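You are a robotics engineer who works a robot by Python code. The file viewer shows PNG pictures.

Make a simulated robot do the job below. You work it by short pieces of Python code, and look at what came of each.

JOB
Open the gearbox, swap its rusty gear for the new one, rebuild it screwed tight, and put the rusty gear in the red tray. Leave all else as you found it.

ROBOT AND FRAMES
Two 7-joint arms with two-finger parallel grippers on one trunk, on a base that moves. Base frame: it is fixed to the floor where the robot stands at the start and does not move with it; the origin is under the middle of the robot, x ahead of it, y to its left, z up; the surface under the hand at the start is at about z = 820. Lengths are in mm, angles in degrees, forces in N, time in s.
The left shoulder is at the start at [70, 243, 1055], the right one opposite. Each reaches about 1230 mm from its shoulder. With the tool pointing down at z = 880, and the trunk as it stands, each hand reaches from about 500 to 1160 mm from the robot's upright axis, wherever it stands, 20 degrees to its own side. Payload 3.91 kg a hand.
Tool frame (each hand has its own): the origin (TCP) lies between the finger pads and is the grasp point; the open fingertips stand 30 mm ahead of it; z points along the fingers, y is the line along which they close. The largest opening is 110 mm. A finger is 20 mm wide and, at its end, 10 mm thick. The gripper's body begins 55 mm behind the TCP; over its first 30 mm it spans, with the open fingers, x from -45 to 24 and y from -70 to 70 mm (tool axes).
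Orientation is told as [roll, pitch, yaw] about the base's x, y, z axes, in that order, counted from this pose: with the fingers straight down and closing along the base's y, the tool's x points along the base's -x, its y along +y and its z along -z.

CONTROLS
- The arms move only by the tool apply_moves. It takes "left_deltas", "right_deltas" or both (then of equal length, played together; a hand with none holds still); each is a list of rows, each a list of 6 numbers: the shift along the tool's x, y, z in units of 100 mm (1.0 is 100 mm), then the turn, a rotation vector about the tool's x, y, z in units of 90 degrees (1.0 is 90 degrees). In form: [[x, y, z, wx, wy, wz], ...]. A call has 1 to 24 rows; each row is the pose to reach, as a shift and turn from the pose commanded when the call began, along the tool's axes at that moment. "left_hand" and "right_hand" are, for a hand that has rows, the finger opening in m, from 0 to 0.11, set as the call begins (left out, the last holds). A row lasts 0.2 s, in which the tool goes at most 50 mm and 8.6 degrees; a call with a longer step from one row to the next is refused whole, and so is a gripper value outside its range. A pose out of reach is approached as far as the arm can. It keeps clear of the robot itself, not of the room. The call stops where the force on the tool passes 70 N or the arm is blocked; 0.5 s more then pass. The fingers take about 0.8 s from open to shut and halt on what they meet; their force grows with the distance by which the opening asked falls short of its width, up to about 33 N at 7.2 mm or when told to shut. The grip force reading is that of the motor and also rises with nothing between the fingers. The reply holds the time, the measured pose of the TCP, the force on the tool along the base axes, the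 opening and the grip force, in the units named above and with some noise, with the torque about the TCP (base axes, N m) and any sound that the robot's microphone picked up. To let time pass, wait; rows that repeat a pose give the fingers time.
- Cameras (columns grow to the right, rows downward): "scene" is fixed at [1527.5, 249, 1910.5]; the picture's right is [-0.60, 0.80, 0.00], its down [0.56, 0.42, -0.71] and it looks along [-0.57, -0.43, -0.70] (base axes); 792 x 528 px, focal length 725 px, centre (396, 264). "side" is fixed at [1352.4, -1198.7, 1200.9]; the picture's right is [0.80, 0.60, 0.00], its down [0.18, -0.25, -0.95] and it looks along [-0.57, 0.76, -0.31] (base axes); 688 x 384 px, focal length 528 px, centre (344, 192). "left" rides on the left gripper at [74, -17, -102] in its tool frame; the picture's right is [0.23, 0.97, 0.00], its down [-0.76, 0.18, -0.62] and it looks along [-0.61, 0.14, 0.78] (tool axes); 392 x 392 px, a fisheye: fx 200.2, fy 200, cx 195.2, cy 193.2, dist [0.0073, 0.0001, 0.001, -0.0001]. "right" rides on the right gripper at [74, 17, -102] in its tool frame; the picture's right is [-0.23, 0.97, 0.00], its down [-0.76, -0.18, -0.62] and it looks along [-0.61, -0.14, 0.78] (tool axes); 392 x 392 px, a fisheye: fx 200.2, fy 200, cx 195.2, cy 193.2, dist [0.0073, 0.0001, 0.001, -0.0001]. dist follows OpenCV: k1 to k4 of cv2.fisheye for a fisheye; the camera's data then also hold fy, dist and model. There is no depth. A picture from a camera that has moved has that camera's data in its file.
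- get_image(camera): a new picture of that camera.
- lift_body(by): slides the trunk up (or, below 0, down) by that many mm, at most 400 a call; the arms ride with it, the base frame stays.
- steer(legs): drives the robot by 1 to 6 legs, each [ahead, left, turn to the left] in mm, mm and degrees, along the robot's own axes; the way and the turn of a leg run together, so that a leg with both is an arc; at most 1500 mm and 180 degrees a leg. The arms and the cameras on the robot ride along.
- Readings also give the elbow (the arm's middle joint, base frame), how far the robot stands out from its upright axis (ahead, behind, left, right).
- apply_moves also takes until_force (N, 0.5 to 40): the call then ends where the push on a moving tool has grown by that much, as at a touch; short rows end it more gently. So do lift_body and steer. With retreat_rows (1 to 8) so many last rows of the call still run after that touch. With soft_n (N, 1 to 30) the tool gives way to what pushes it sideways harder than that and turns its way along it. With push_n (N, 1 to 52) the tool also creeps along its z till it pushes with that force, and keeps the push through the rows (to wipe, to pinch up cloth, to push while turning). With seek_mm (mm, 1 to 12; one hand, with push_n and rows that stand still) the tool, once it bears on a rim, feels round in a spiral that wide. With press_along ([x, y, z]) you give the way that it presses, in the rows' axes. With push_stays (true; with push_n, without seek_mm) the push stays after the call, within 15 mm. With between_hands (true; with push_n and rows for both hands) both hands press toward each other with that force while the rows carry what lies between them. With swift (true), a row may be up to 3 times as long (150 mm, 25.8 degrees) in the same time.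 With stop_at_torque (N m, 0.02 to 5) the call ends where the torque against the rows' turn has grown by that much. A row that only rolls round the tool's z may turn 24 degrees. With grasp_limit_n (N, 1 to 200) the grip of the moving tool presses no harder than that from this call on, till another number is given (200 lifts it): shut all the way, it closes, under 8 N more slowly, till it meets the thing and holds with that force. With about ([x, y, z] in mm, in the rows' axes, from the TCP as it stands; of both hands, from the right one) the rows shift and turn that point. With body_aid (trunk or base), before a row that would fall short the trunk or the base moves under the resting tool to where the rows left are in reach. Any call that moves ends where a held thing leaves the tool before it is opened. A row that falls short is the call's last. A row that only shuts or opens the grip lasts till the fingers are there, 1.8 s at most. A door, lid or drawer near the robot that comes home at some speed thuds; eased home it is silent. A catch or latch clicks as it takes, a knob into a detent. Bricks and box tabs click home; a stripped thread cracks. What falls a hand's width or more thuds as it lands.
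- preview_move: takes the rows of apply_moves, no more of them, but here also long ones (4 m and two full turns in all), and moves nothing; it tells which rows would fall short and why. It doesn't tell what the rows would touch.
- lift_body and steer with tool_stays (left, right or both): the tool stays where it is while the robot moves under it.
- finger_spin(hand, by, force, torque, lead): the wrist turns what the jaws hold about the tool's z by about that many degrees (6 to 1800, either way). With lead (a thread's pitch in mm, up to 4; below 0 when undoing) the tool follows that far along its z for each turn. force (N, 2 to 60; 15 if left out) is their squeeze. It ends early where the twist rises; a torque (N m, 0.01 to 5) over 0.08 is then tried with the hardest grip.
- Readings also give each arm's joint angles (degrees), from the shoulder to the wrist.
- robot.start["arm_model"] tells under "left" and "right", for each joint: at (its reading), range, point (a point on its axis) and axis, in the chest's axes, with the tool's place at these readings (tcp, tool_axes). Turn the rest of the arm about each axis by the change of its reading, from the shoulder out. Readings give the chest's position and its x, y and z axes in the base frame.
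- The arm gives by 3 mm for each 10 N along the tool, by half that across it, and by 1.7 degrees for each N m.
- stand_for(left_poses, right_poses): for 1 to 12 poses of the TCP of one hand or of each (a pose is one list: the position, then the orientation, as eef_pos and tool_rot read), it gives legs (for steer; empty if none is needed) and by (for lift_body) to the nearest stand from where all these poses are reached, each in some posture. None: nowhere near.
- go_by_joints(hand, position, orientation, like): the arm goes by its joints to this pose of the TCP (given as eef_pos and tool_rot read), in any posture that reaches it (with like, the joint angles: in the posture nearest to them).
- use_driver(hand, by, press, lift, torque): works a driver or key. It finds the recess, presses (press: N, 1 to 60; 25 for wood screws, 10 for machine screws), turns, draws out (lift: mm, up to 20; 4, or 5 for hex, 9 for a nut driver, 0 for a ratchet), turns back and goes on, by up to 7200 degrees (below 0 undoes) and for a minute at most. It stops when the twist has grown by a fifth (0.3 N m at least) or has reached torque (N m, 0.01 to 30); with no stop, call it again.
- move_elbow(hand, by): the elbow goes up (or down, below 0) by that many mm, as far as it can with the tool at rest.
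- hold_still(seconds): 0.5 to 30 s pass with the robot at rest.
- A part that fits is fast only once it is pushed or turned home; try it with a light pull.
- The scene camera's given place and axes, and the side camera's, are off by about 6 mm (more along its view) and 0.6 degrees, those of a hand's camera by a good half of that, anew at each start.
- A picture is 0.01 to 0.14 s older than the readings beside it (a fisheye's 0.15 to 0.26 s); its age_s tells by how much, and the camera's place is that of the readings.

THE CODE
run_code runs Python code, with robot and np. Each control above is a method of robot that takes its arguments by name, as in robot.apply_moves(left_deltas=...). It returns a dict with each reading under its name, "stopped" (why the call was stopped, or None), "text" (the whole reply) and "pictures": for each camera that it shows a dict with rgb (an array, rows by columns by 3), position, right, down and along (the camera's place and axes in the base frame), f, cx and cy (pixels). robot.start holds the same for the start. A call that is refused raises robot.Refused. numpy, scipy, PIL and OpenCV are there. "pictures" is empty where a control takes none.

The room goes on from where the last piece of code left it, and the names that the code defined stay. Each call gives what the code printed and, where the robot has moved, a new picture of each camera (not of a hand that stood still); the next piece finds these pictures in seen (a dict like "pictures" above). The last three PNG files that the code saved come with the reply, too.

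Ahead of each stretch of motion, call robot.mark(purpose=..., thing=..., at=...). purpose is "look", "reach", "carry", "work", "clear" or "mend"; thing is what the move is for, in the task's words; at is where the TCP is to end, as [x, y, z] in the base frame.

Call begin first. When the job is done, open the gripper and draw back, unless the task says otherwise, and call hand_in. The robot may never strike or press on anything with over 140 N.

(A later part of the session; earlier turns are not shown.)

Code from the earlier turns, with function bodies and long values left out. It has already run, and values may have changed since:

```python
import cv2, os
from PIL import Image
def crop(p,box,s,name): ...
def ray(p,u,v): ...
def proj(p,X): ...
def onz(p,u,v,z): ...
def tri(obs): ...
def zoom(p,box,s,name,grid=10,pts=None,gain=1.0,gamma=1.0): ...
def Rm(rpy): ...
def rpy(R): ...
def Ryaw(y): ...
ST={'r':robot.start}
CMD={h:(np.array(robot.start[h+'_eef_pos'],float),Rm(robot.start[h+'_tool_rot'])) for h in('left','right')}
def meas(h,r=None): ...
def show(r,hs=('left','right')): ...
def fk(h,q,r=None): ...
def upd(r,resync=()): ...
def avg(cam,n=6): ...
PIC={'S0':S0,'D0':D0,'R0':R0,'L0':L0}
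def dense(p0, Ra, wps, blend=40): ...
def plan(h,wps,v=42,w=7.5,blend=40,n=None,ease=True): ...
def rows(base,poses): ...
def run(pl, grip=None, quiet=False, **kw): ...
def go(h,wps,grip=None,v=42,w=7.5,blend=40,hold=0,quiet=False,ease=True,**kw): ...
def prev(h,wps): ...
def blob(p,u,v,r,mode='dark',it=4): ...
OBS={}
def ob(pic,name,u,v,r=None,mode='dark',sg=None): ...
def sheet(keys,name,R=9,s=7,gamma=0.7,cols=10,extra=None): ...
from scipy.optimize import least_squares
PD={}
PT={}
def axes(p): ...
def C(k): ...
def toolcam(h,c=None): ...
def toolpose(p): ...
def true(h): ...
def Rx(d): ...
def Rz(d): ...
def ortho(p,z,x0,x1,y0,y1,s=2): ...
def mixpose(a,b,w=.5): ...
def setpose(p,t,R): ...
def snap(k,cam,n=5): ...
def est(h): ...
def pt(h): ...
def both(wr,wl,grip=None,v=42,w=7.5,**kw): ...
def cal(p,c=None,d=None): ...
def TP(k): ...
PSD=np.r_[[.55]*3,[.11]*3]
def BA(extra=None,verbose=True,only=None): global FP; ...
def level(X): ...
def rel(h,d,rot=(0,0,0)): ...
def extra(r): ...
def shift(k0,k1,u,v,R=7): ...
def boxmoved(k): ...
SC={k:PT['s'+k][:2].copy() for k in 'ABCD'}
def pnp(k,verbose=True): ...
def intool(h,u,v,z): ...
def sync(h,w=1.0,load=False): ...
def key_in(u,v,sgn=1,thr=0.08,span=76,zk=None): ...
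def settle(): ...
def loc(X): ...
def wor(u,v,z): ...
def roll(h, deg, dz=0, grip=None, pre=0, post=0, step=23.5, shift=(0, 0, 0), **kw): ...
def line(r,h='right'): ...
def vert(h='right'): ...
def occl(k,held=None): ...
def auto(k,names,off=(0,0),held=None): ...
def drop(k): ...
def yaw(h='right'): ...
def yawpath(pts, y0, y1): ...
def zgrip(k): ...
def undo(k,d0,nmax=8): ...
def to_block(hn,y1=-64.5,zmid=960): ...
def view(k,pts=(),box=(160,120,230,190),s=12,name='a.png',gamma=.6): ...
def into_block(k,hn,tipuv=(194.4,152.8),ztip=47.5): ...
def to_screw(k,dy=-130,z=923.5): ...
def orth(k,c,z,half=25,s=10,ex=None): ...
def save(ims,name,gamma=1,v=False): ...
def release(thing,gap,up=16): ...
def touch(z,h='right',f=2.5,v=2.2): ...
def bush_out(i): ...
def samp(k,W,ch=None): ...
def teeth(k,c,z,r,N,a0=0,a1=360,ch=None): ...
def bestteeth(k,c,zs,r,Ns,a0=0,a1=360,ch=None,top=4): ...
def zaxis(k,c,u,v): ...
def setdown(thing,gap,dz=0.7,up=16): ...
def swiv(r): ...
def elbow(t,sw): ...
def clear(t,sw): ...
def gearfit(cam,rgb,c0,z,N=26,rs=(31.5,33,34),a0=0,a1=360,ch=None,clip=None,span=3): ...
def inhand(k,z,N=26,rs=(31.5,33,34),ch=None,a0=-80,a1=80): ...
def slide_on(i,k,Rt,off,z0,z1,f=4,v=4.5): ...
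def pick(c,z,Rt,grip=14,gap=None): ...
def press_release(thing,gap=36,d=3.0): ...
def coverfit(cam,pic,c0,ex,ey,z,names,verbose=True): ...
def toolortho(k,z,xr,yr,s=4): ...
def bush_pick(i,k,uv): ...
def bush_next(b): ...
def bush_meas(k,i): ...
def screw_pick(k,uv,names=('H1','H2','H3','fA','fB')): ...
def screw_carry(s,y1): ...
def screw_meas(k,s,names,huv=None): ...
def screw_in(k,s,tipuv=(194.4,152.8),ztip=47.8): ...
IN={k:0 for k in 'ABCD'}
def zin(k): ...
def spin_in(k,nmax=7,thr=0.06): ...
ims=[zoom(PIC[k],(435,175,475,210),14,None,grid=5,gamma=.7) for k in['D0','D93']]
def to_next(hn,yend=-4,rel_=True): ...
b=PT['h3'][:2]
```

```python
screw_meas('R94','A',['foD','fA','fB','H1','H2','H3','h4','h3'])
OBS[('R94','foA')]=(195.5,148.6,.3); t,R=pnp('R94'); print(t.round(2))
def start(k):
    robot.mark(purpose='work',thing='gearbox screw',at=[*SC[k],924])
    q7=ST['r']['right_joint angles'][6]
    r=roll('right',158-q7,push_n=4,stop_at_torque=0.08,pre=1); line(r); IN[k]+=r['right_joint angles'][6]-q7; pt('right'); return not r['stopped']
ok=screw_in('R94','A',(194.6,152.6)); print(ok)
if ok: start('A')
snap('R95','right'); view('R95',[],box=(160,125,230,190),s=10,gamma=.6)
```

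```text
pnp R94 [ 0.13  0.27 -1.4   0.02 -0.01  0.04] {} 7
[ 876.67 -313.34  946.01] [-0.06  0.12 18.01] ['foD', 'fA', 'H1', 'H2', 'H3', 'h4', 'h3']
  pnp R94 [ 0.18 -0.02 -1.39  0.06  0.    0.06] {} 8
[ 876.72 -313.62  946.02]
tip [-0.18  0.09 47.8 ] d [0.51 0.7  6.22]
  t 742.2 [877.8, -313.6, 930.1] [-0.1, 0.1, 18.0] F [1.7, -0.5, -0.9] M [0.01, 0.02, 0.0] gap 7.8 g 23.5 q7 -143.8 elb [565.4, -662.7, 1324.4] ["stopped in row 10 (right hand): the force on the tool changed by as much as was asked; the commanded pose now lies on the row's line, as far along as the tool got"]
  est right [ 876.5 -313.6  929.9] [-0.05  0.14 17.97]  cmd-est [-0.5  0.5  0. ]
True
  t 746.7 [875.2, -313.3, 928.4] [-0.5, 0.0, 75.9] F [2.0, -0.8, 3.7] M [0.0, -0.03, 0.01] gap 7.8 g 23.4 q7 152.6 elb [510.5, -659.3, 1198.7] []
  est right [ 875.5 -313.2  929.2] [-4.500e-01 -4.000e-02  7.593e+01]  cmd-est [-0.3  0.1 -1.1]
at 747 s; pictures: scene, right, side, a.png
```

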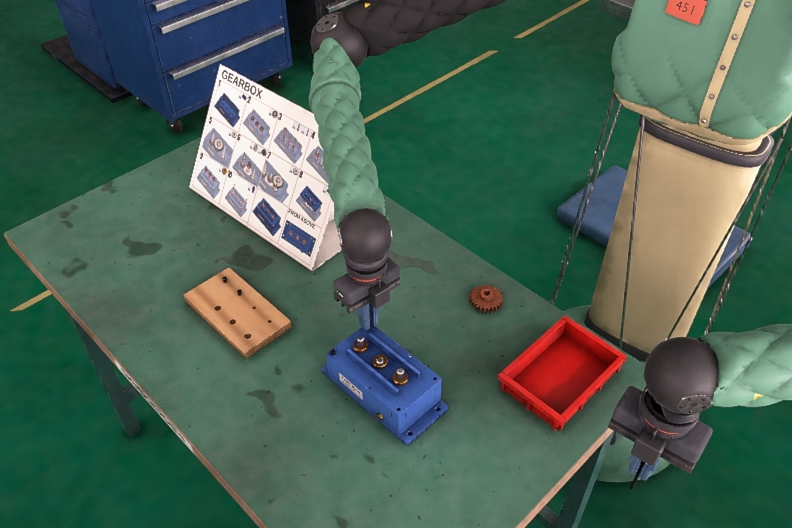

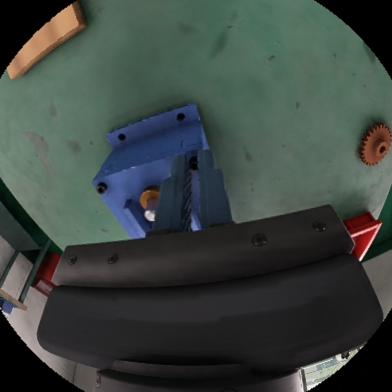

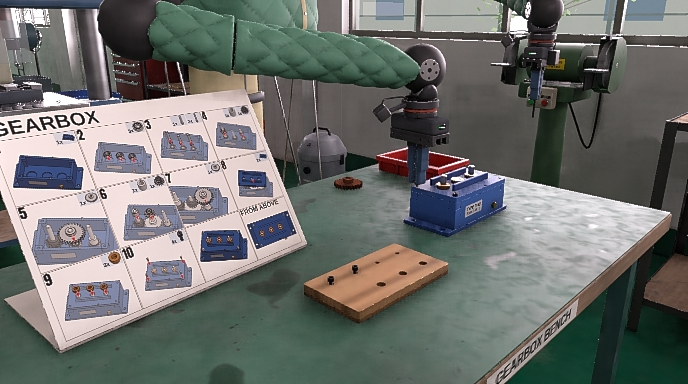

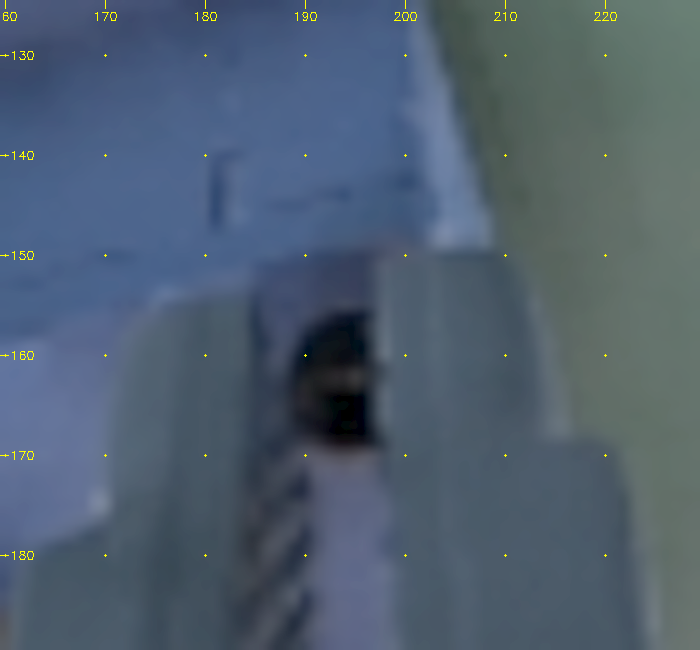

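```python
robot.mark(purpose='work',thing='gearbox screw',at=[*SC['A'],928])
r=run({'right':[(CMD['right'][0]+[0,0,0.8],CMD['right'][1])]*2},{'right':17},quiet=True)
r=upd(robot.move_elbow(hand='right',by=140)); line(r); sync('right',1.0); pt('right')
print(spin_in('A',3))
snap('R96','right'); view('R96',[],box=(160,125,230,190),s=10,gamma=.6)
```

```text
t 749.7 [876.4, -313.4, 928.1] [-0.3, -0.1, 76.2] F [0.2, -0.5, 0.0] M [-0.02, 0.01, -0.02] gap 16.7 g 0.1 q7 158.8 elb [571.8, -657.2, 1343.8] []
  est right [ 876.5 -313.1  928.7] [-0.29 -0.1  76.17]  cmd-est [0. 0. 0.]
610  t 757.4 [877.5, -314.0, 926.7] [-0.2, -0.1, 78.1] F [0.0, 2.6, 0.3] M [0.1, -0.04, 0.0] gap 8.6 g 20.8 q7 156.6 elb [572.0, -659.8, 1341.6] []
923  t 765.0 [876.8, -313.4, 924.6] [-0.3, -0.2, 78.0] F [0.3, 1.0, -1.1] M [-0.05, -0.01, 0.03] gap 8.6 g 20.9 q7 156.9 elb [573.0, -656.8, 1344.8] []
1237  t 772.6 [877.0, -312.9, 924.8] [-0.1, 0.0, 78.5] F [0.8, 0.9, 0.6] M [0.02, -0.05, 0.04] gap 8.8 g 20.9 q7 156.6 elb [575.1, -657.4, 1343.2] []
False
at 773 s; pictures: scene, right, side, a.png
```

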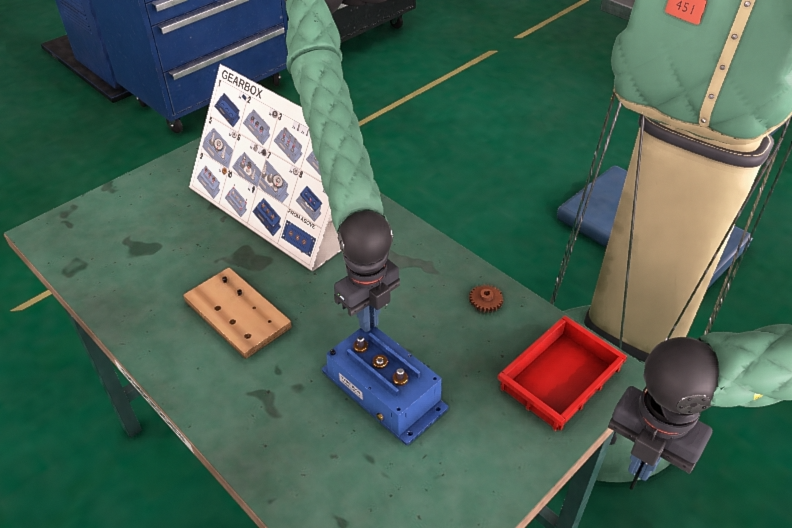

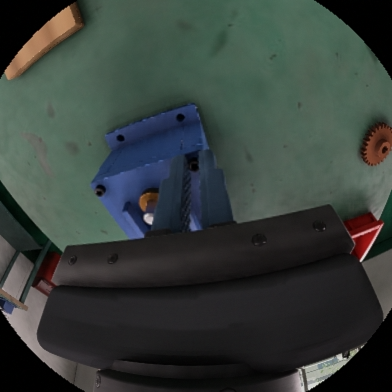

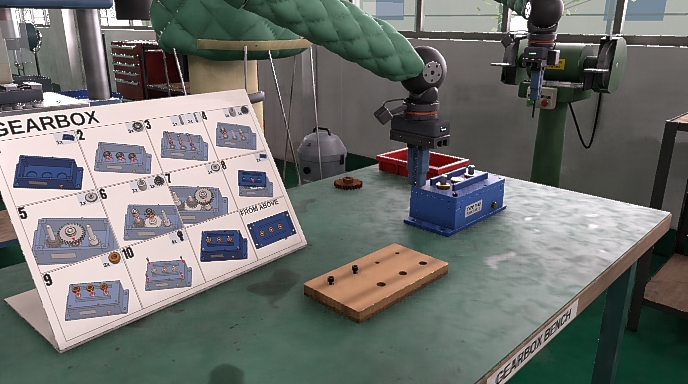

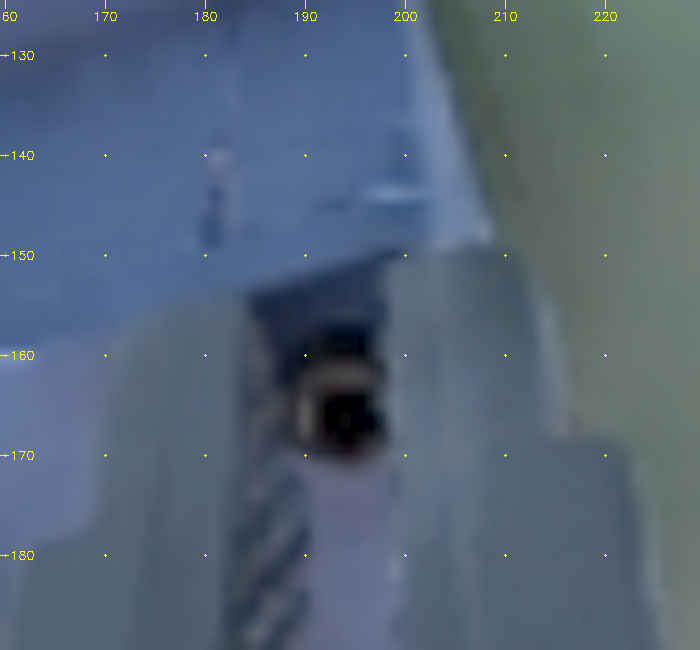

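```python
ok=spin_in('A',4); print(ok,IN)
snap('R97','right'); view('R97',[],box=(160,125,230,190),s=10,gamma=.6,name='b.png')
if ok and IN['A']>1700:
    to_next('h2',-9)
    snap('R98','right'); b=PT['h2'][:2]; view('R98',[proj(C('R98'),[*b,848.2]),proj(C('R98'),[*b,838.2])],box=(160,130,230,190),s=12,gamma=.7)
    snap('D98','side',8)
    ims=[zoom(PIC[k],(400,170,470,210),10,None,grid=5,gamma=.7) for k in['D0','D98']]
    Image.fromarray(np.hstack(ims)).save('c.png'); print(shift('D0','D98',454,194,R=4),shift('D0','D98',416,184,R=4))
```

```text
1550  t 780.2 [875.8, -312.7, 924.2] [0.0, -0.1, 78.0] F [1.3, -0.2, 2.2] M [-0.02, -0.07, -0.03] gap 8.9 g 21.4 q7 156.7 elb [576.1, -656.5, 1343.4] []
1837  t 787.6 [877.1, -313.7, 923.5] [0.0, -0.2, 104.8] F [-0.2, -2.3, 0.4] M [-0.03, 0.02, 0.03] gap 9.2 g 17.5 q7 129.9 elb [580.4, -655.3, 1350.1] ['stopped in row 16 (right hand): the torque grew by the amount asked; the commanded pose is now the measured one']
True {'A': 1836.6, 'B': 1880.4, 'C': 0, 'D': 0}
q7 129.9 dy 246.17227414509884
  t 793.5 [933.3, -602.7, 888.6] [0.0, 0.1, -8.8] F [-0.6, -0.2, -0.4] M [0.01, 0.01, 0.02] gap 21.0 g 0.1 q7 -151.2 elb [512.1, -712.0, 1353.3] []
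  est right [ 933.4 -602.6  888.5] [ 0.01  0.08 -8.77]  cmd-est [ 0.2 -0.6 -1.5]
([0.20000000298023224, 0.11999999731779099], 0.93) ([0.009999999776482582, 0.029999999329447746], 0.95)
at 794 s; pictures: scene, right, side, b.png, a.png, c.png
```

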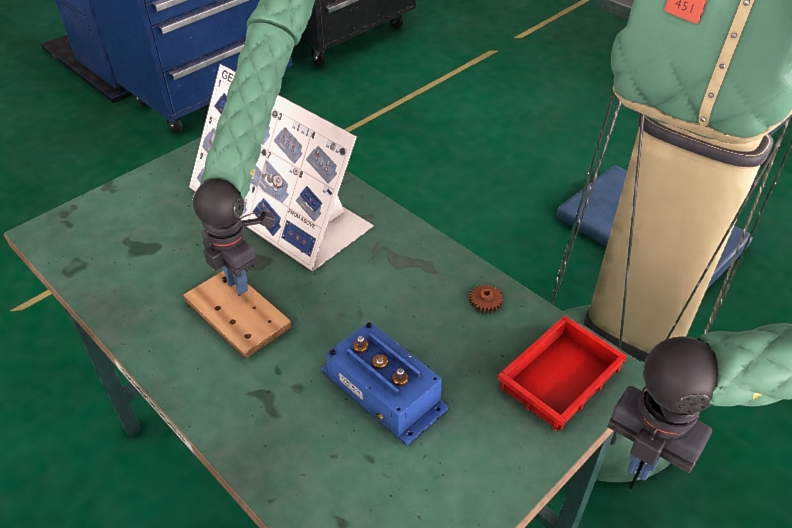

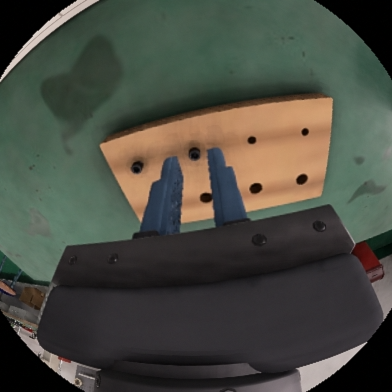

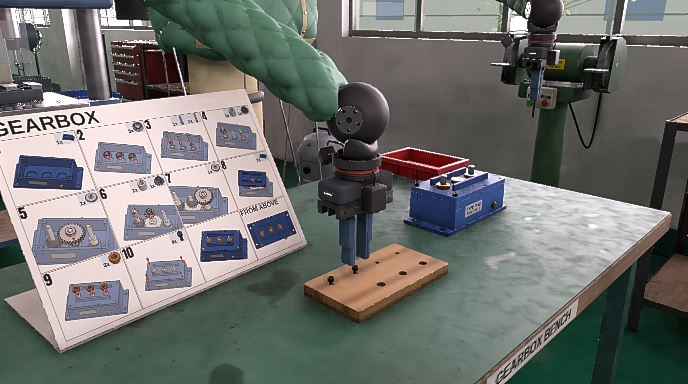

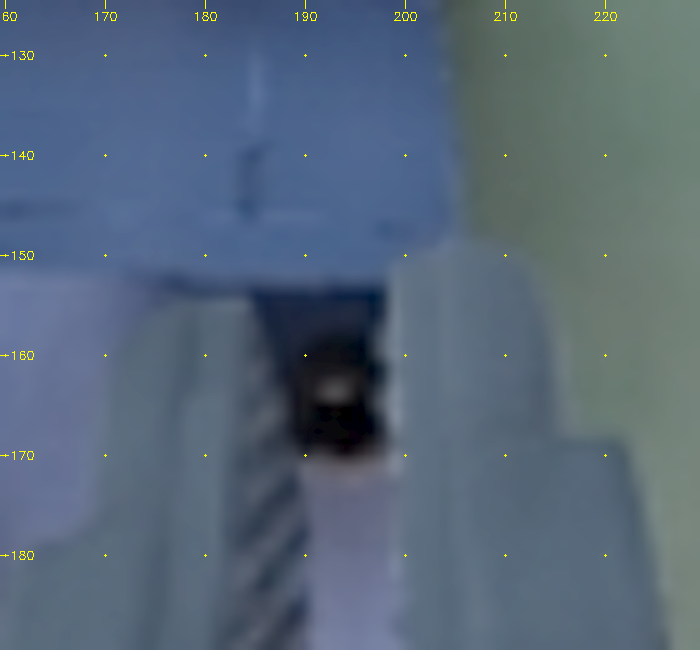

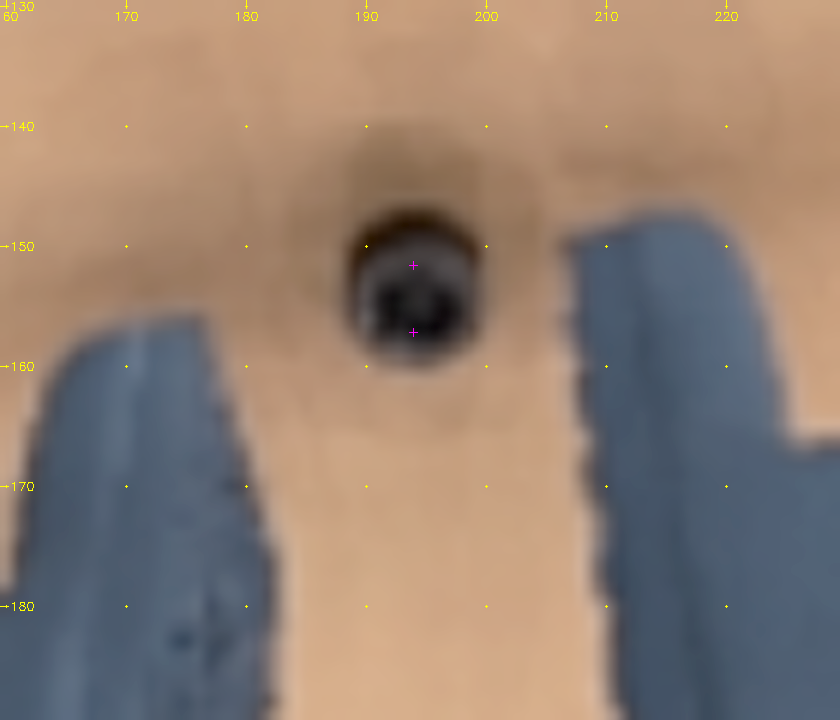

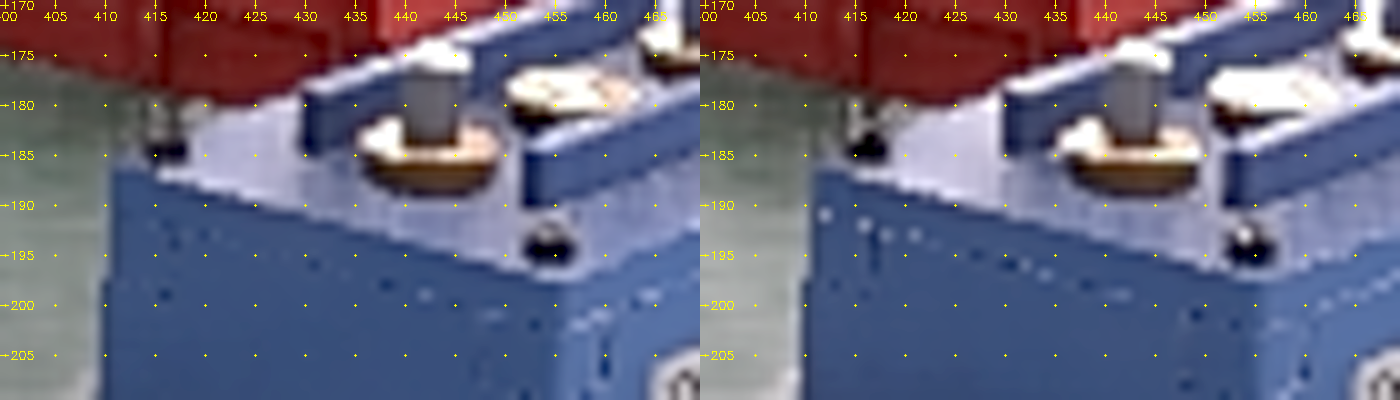

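```python
screw_pick('R98',(194.1,155.1),names=('H1','H2','H3','h4','h3'))
screw_carry('C',30)
snap('R99','right'); view('R99',[proj(C('R99'),PT['foC']),(194.4,152.8)],box=(160,125,230,190),s=12,gamma=.6)
```

```text
pnp R98 [ 0.45  0.16 -0.33 -0.01  0.   -0.04] {} 4
head [ 932.21 -602.16  848.2 ] [ 933.86 -602.46  888.18] ['H2', 'H3', 'h4', 'h3']
  t 795.6 [931.6, -601.9, 872.9] [-0.2, -0.2, -8.8] F [0.2, 0.8, 0.9] M [0.04, -0.01, 0.0] gap 9.1 g 20.8 q7 -151.0 elb [513.1, -708.6, 1344.3] []
  est right [ 931.6 -602.3  872.8] [-0.21 -0.13 -8.79]  cmd-est [0.6 0.1 0.4]
  t 800.2 [987.3, -160.8, 944.3] [-0.2, -0.2, 30.0] F [1.0, -0.2, -0.5] M [0.01, 0.01, 0.01] gap 9.1 g 21.6 q7 -154.6 elb [685.7, -512.7, 1357.9] []
  est right [ 987.  -160.6  945. ] [-0.21 -0.21 29.97]  cmd-est [-0.8 -1.1  0.8]
at 800 s; pictures: scene, right, side, a.png
```

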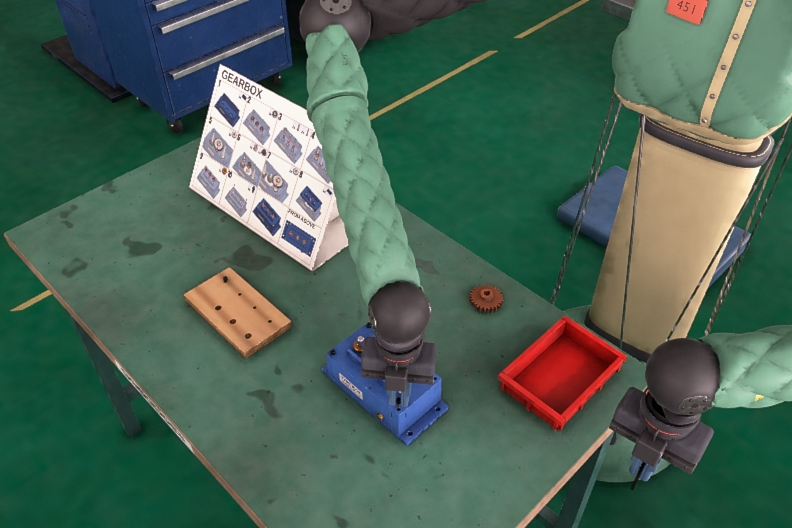

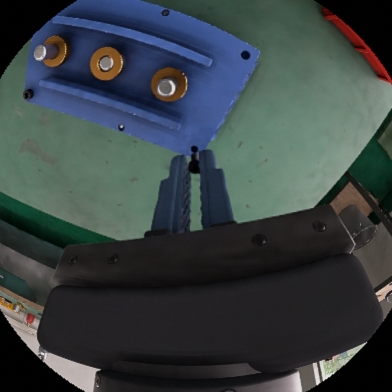

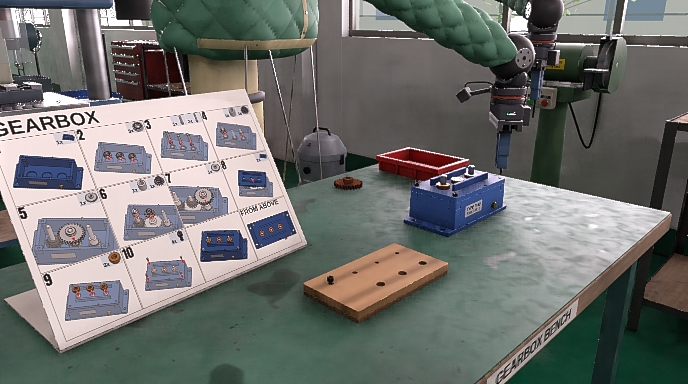

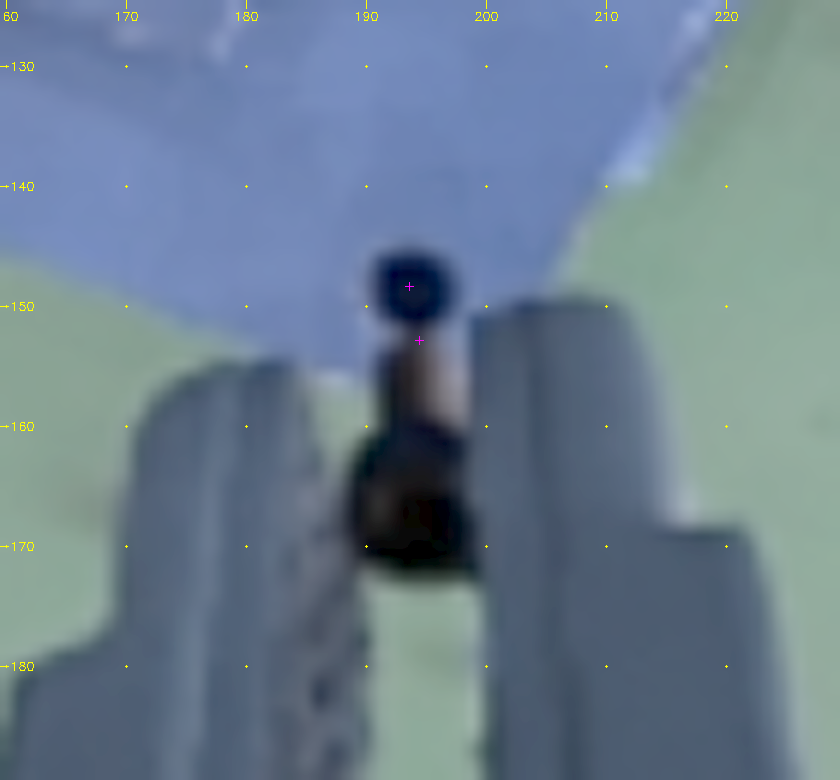

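```python
screw_meas('R99','C',['foD','sB'],None)
OBS[('R99','foC')]=(193.8,148.3,.25); t,R=pnp('R99'); print(t.round(2))
def start(k):
    robot.mark(purpose='work',thing='gearbox screw',at=[*SC[k],924])
    q7=ST['r']['right_joint angles'][6]; deg=158-q7
    n=int(np.ceil(deg/23.5+0.6)); sp=np.ones(n); sp[-1]=.4; s=np.cumsum(sp)/sp.sum()
    rw=[[0,0,0.012,0,0,0]]+[[0,0,(1.7+deg/360*x)/100,0,0,deg*x/90] for x in s]
    r=upd(robot.apply_moves(right_deltas=rw,stop_at_torque=0.08))
    if r['stopped']: sync('right',load=True)
    else: CMD['right']=rel('right',[0,0,1.7+deg/360],[0,0,deg])
    line(r); IN[k]+=r['right_joint angles'][6]-q7; pt('right'); return not r['stopped']
ok=screw_in('R99','C',(194.6,154.6),46.6); print(ok)
if ok: start('C')
snap('R100','right'); view('R100',[],box=(160,125,230,190),s=10,gamma=.6)
```

```text
pnp R99 [-0.7  -0.64  0.48 -0.06  0.02  0.04] {} 2
[ 986.28 -161.27  945.46] [-0.25 -0.16 30.01] ['foD', 'sB']
  pnp R99 [-0.5  -0.47  0.81 -0.03  0.01  0.02] {'foD': [-0.2, -0.6]} 3
[ 986.48 -161.1   945.79]
tip [-1.41 -0.21 46.6 ] d [ 2.16 -0.02  7.19]
  t 801.8 [984.7, -164.1, 938.5] [0.1, 0.3, 29.9] F [-0.4, -0.1, -0.8] M [-0.01, -0.02, 0.05] gap 9.1 g 20.5 q7 -155.1 elb [683.7, -510.4, 1355.3] ["stopped in row 6 (right hand): the force on the tool changed by as much as was asked; the commanded pose now lies on the row's line, as far along as the tool got"]
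  est right [ 985.4 -163.5  938.3] [ 0.13  0.23 29.94]  cmd-est [-0.5  1.2  0. ]
False
at 802 s; pictures: scene, right, side, a.png
```

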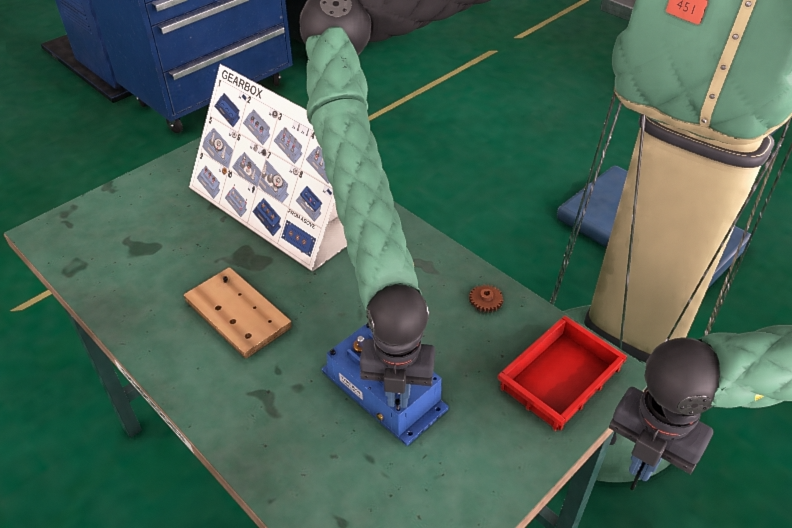

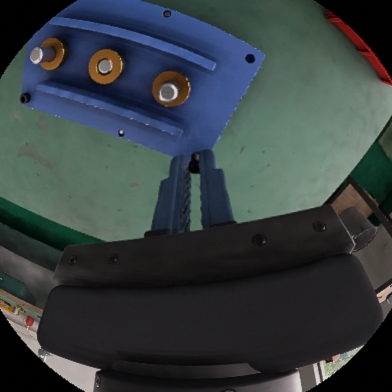

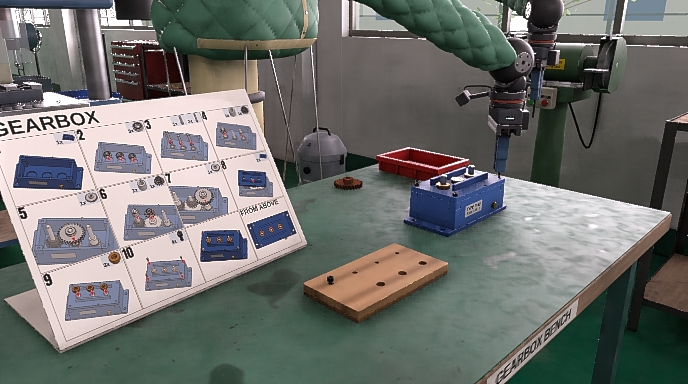

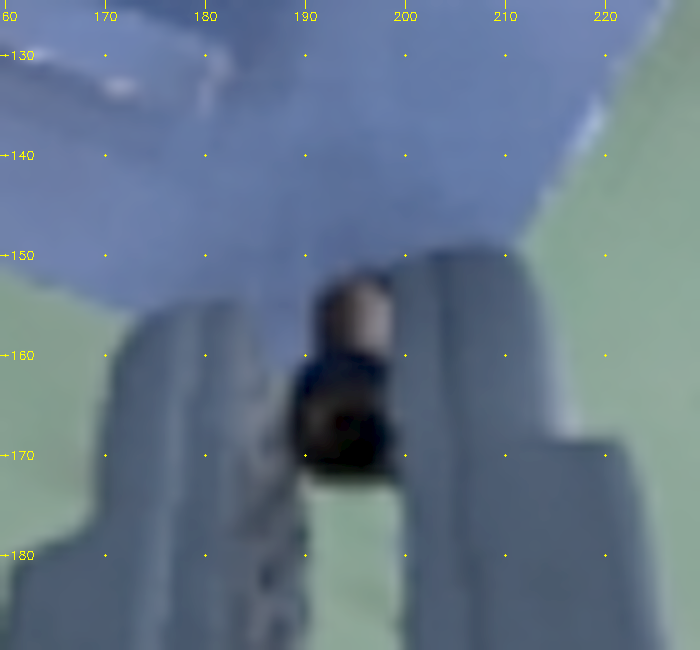

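```python
snap('R100','right',10)
screw_meas('R100','C',['foD','sB'],None)
k='R100'
# tie to the previous picture through common features
feats={'foD':(245,55),'b3':(167,87),'b2':(106,63),'dw':(121,127),'dw2':(165,12)}
zz={'foD':892.3,'b3':918.7,'b2':900,'dw':891,'dw2':891}
g0={'foD':(249,58.5),'b3':(169.5,91),'b2':(105,66),'dw':(121,132),'dw2':(167,14)}
X=[];U=[]
for n,(u,v) in feats.items():
    a=cv2.cvtColor(PIC['R99']['rgb'],cv2.COLOR_RGB2GRAY).astype(np.float32);b=cv2.cvtColor(PIC[k]['rgb'],cv2.COLOR_RGB2GRAY).astype(np.float32)
    Rr=7; W=np.array([[1,0,g0[n][0]-Rr],[0,1,g0[n][1]-Rr]],np.float32)
    cc,W=cv2.findTransformECC(a[v-Rr:v+Rr+1,u-Rr:u+Rr+1],b,W,cv2.MOTION_TRANSLATION,(3,60,1e-5),None,1)
    X.append(onz(C('R99'),u,v,zz[n]));U.append(W[:,2]+Rr); print(n,(W[:,2]+Rr).round(2),round(cc,2))
X=np.array(X);U=np.array(U)
s=least_squares(lambda d:np.r_[((proj(cal(PIC[k],None,d),X)-U)/.25).ravel(),d/PSD],np.zeros(6)); PD[k]=s.x; print(s.x.round(2),s.fun.round(1))
t,R=TP(k); print(t.round(2),(R.T@(PT['foC']-t)).round(2))
print(intool('right',194.6,154.6,46.6).round(2))
ims=[zoom(PIC[kk],(180,140,210,180),20,None,grid=5,gamma=.6,pts=[proj(C(kk),PT['foC'])]) for kk in('R99','R100')]
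Image.fromarray(np.hstack(ims)).save('a.png')
```

```text
pnp R100 [-0.29 -0.42  0.08 -0.02  0.01  0.07] {} 2
[ 985.08 -163.91  938.36] [ 0.11  0.25 30.01] ['foD', 'sB']
foD [249.62  58.38] 0.99
b3 [169.27  91.66] 0.94
b2 [104.84  65.96] 0.9
dw [120.82 132.67] 0.95
dw2 [166.7   12.84] 0.9
[ 0.03 -0.22  0.05  0.01  0.03  0.04] [ 0.3 -0.5 -0.3  0.4  0.4  0.4 -0.1 -0.4 -0.3 -0.1  0.1 -0.4  0.1  0.1
  0.3  0.4]
[ 985.4  -163.71  938.32] [-1.87  1.15 46.32]
[-1.41 -0.21 46.6 ]
at 802 s; pictures: a.png
```

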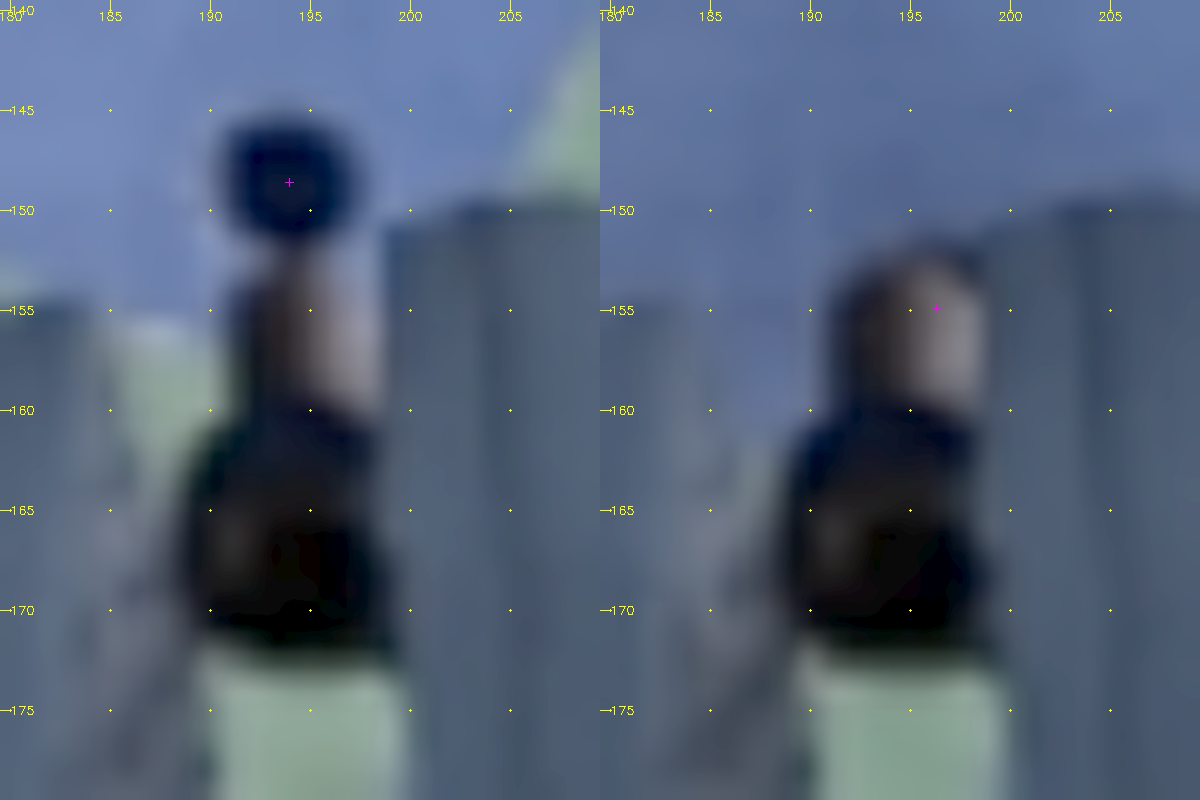

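```python
t,R=TP('R100'); CMD['right']=(t,R); c=(t+R@[-0.1,1.35,0])[:2]; Rv=Ryaw(rpy(R)[2])
robot.mark(purpose='carry',thing='gearbox screw',at=[*c,929])
ps=[(np.r_[c,z],Rv) for z in (t[2]+0.3,t[2]-0.8,*np.arange(t[2]-2.5,925,-2.0))]
r=run({'right':ps},until_force=2.5,quiet=True); line(r)
CMD['right']=(np.r_[c,est('right')[0][2]],Rv); pt('right')
if r['right_eef_pos'][2]<932: start('C')
snap('R101','right'); view('R101',[],box=(160,125,230,190),s=10,gamma=.6)
```

```text
t 804.1 [984.4, -163.0, 927.4] [0.1, 0.3, 29.9] F [2.4, 2.0, -2.2] M [0.04, -0.06, 0.01] gap 8.6 g 19.7 q7 -155.1 elb [682.0, -508.3, 1347.1] ["stopped in row 8 (right hand): the force on the tool changed by as much as was asked; the commanded pose now lies on the row's line, as far along as the tool got"]
  est right [ 984.8 -162.8  927.8] [ 0.06  0.26 29.97]  cmd-est [0.  0.3 0. ]
  t 807.5 [986.2, -161.7, 925.6] [-0.5, -0.2, 76.8] F [4.7, 5.7, 2.4] M [0.22, -0.14, 0.03] gap 8.8 g 19.4 q7 158.1 elb [677.0, -518.8, 1314.7] []
  est right [ 985.8 -162.2  926.1] [-0.45 -0.18 76.74]  cmd-est [-1.  -0.3 -0.9]
at 807 s; pictures: scene, right, side, a.png
```

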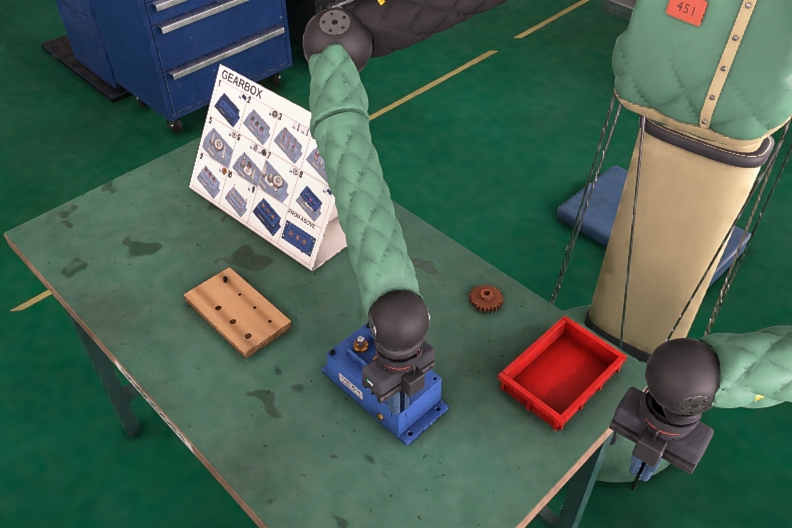

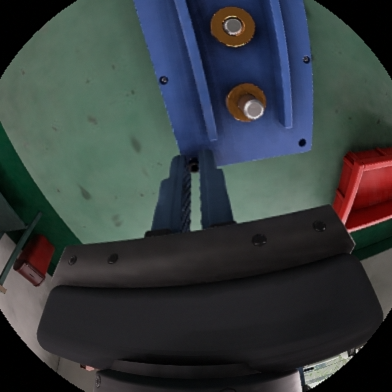

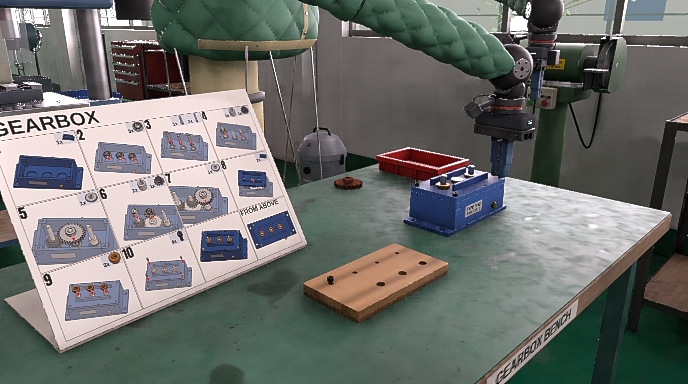

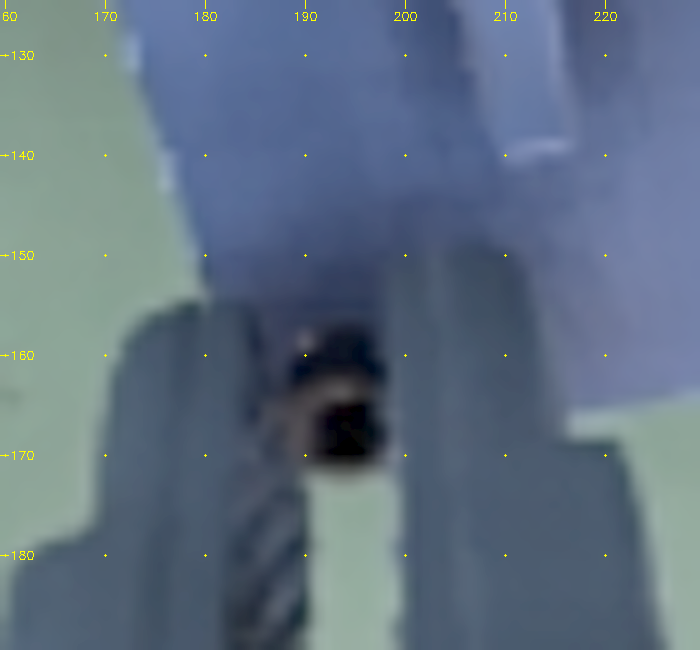

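```python
ok=spin_in('C',6); print(ok,IN)
snap('R102','right'); view('R102',[],box=(160,125,230,190),s=10,gamma=.6,name='b.png')
if ok and IN['C']>1600:
    to_next('h1',-12)
    snap('R103','right'); b=PT['h1'][:2]; view('R103',[proj(C('R103'),[*b,848.2]),proj(C('R103'),[*b,838.2])],box=(160,130,230,190),s=12,gamma=.7)
    snap('D103','side',8)
    ims=[zoom(PIC[k],(470,160,515,195),14,None,grid=5,gamma=.7) for k in['D0','D103']]
    Image.fromarray(np.hstack(ims)).save('c.png'); print(shift('D0','D103',499,176,R=4))
```

```text
629  t 816.2 [985.7, -162.9, 926.2] [-0.5, -0.1, 76.7] F [1.8, -1.2, 1.0] M [-0.03, -0.06, 0.01] gap 8.6 g 20.8 q7 158.1 elb [674.3, -516.5, 1313.9] []
945  t 824.6 [986.1, -160.9, 925.4] [-0.4, 0.0, 77.0] F [2.5, 1.2, 0.5] M [0.1, -0.06, 0.0] gap 8.5 g 20.5 q7 157.7 elb [675.7, -521.4, 1315.4] []
1261  t 832.5 [987.4, -162.0, 924.8] [-0.3, -0.1, 76.9] F [1.2, 2.5, 1.2] M [0.05, -0.03, -0.01] gap 9.1 g 21.0 q7 157.8 elb [673.9, -517.1, 1315.4] []
1577  t 840.5 [986.7, -161.6, 925.2] [-0.2, 0.2, 76.3] F [0.4, -1.4, -0.4] M [-0.05, -0.03, 0.03] gap 9.0 g 21.2 q7 158.5 elb [676.4, -516.4, 1315.8] []
1869  t 848.4 [986.6, -163.5, 923.5] [-0.3, 0.0, 101.3] F [2.9, 0.7, -0.4] M [0.0, -0.02, -0.02] gap 9.0 g 20.1 q7 133.3 elb [675.0, -516.0, 1312.7] ['stopped in row 17 (right hand): the torque grew by the amount asked; the commanded pose is now the measured one']
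True {'A': 1836.6, 'B': 1880.4, 'C': 1868.9999999999998, 'D': 0}
q7 133.6 dy 246.66512998724914
  t 854.5 [927.4, -651.5, 885.5] [0.0, 0.2, -12.1] F [0.5, 0.2, -0.2] M [-0.02, -0.02, 0.0] gap 21.0 g 0.0 q7 -153.2 elb [492.8, -723.2, 1339.2] []
  est right [ 927.1 -651.4  886.5] [  0.02   0.16 -12.04]  cmd-est [-1.  -1.2  0.5]
([0.1899999976158142, 0.03999999910593033], 0.97)
at 855 s; pictures: scene, right, side, b.png, a.png, c.png
```

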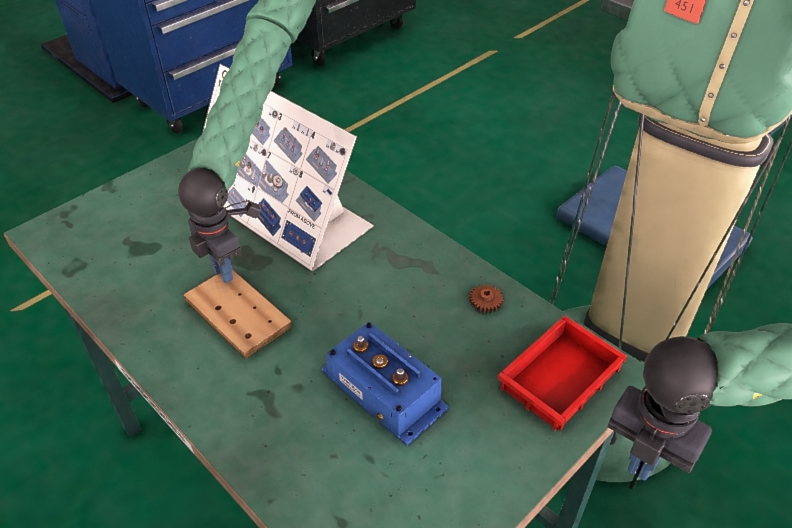

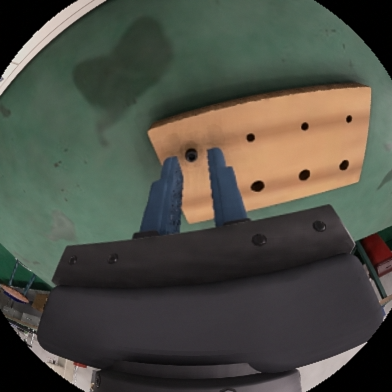

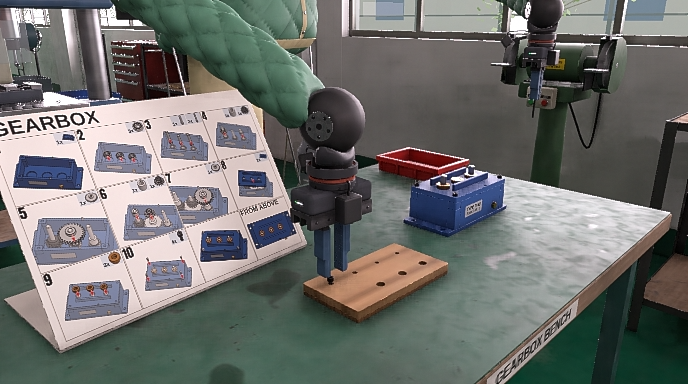

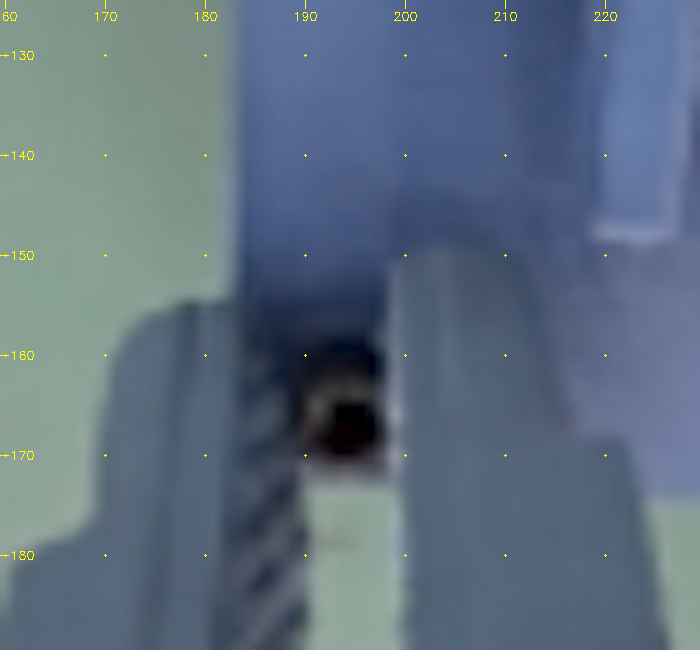

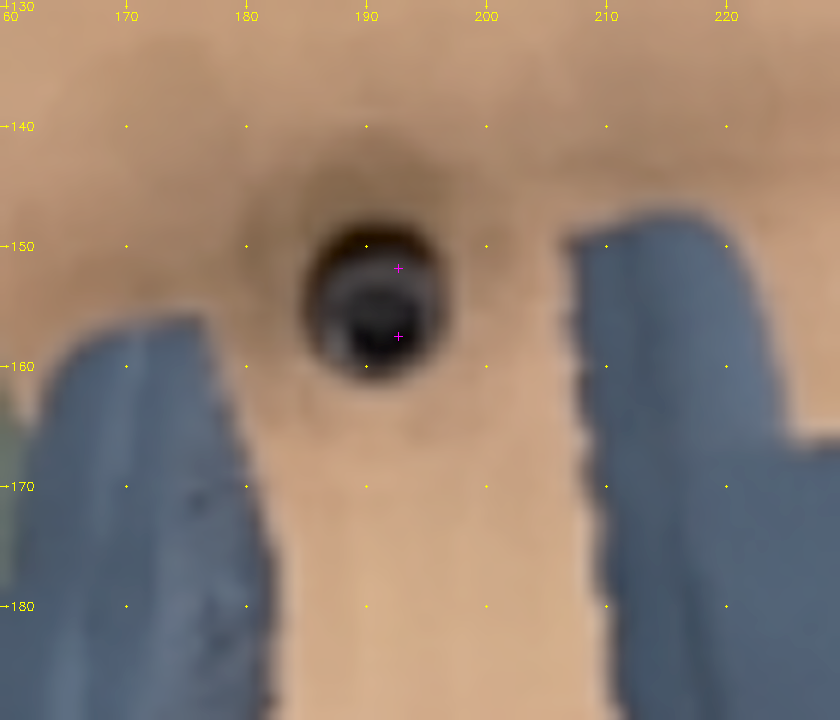

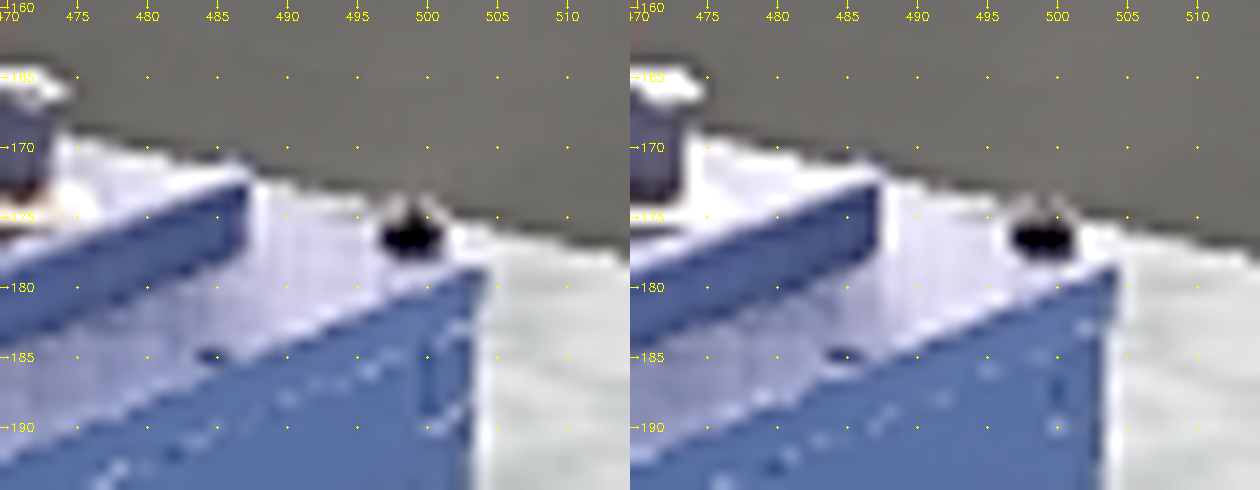

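```python
screw_pick('R103',(190.9,156.5),names=('H1','H2','H3','h4','h3','h2'))
screw_carry('D',34)
snap('R104','right',8); view('R104',[proj(C('R104'),PT['foD']),(194.4,152.8)],box=(175,135,215,180),s=20,gamma=.6)
```

```text
pnp R103 [ 0.35  0.54 -0.37 -0.05 -0.02 -0.02] {} 6
head [ 924.8  -652.77  848.2 ] [ 927.4  -650.82  886.14] ['H1', 'H2', 'H3', 'h4', 'h3', 'h2']
  t 856.9 [924.5, -653.3, 872.7] [0.1, -0.2, -12.1] F [0.7, -1.0, -0.2] M [0.02, 0.0, 0.02] gap 8.6 g 22.0 q7 -153.5 elb [493.7, -722.5, 1334.0] []
  est right [ 924.8 -653.1  872.9] [  0.09  -0.16 -12.11]  cmd-est [0.  0.3 0.3]
  t 861.1 [896.9, -148.0, 945.8] [0.0, -0.2, 34.2] F [0.2, 0.3, -0.2] M [0.0, 0.04, -0.02] gap 8.6 g 22.3 q7 -148.5 elb [659.3, -550.9, 1342.2] []
  est right [ 896.6 -148.   946.2] [-1.000e-02 -2.100e-01  3.422e+01]  cmd-est [ 2.4 -1.7 -0.4]
at 861 s; pictures: scene, right, side, a.png
```

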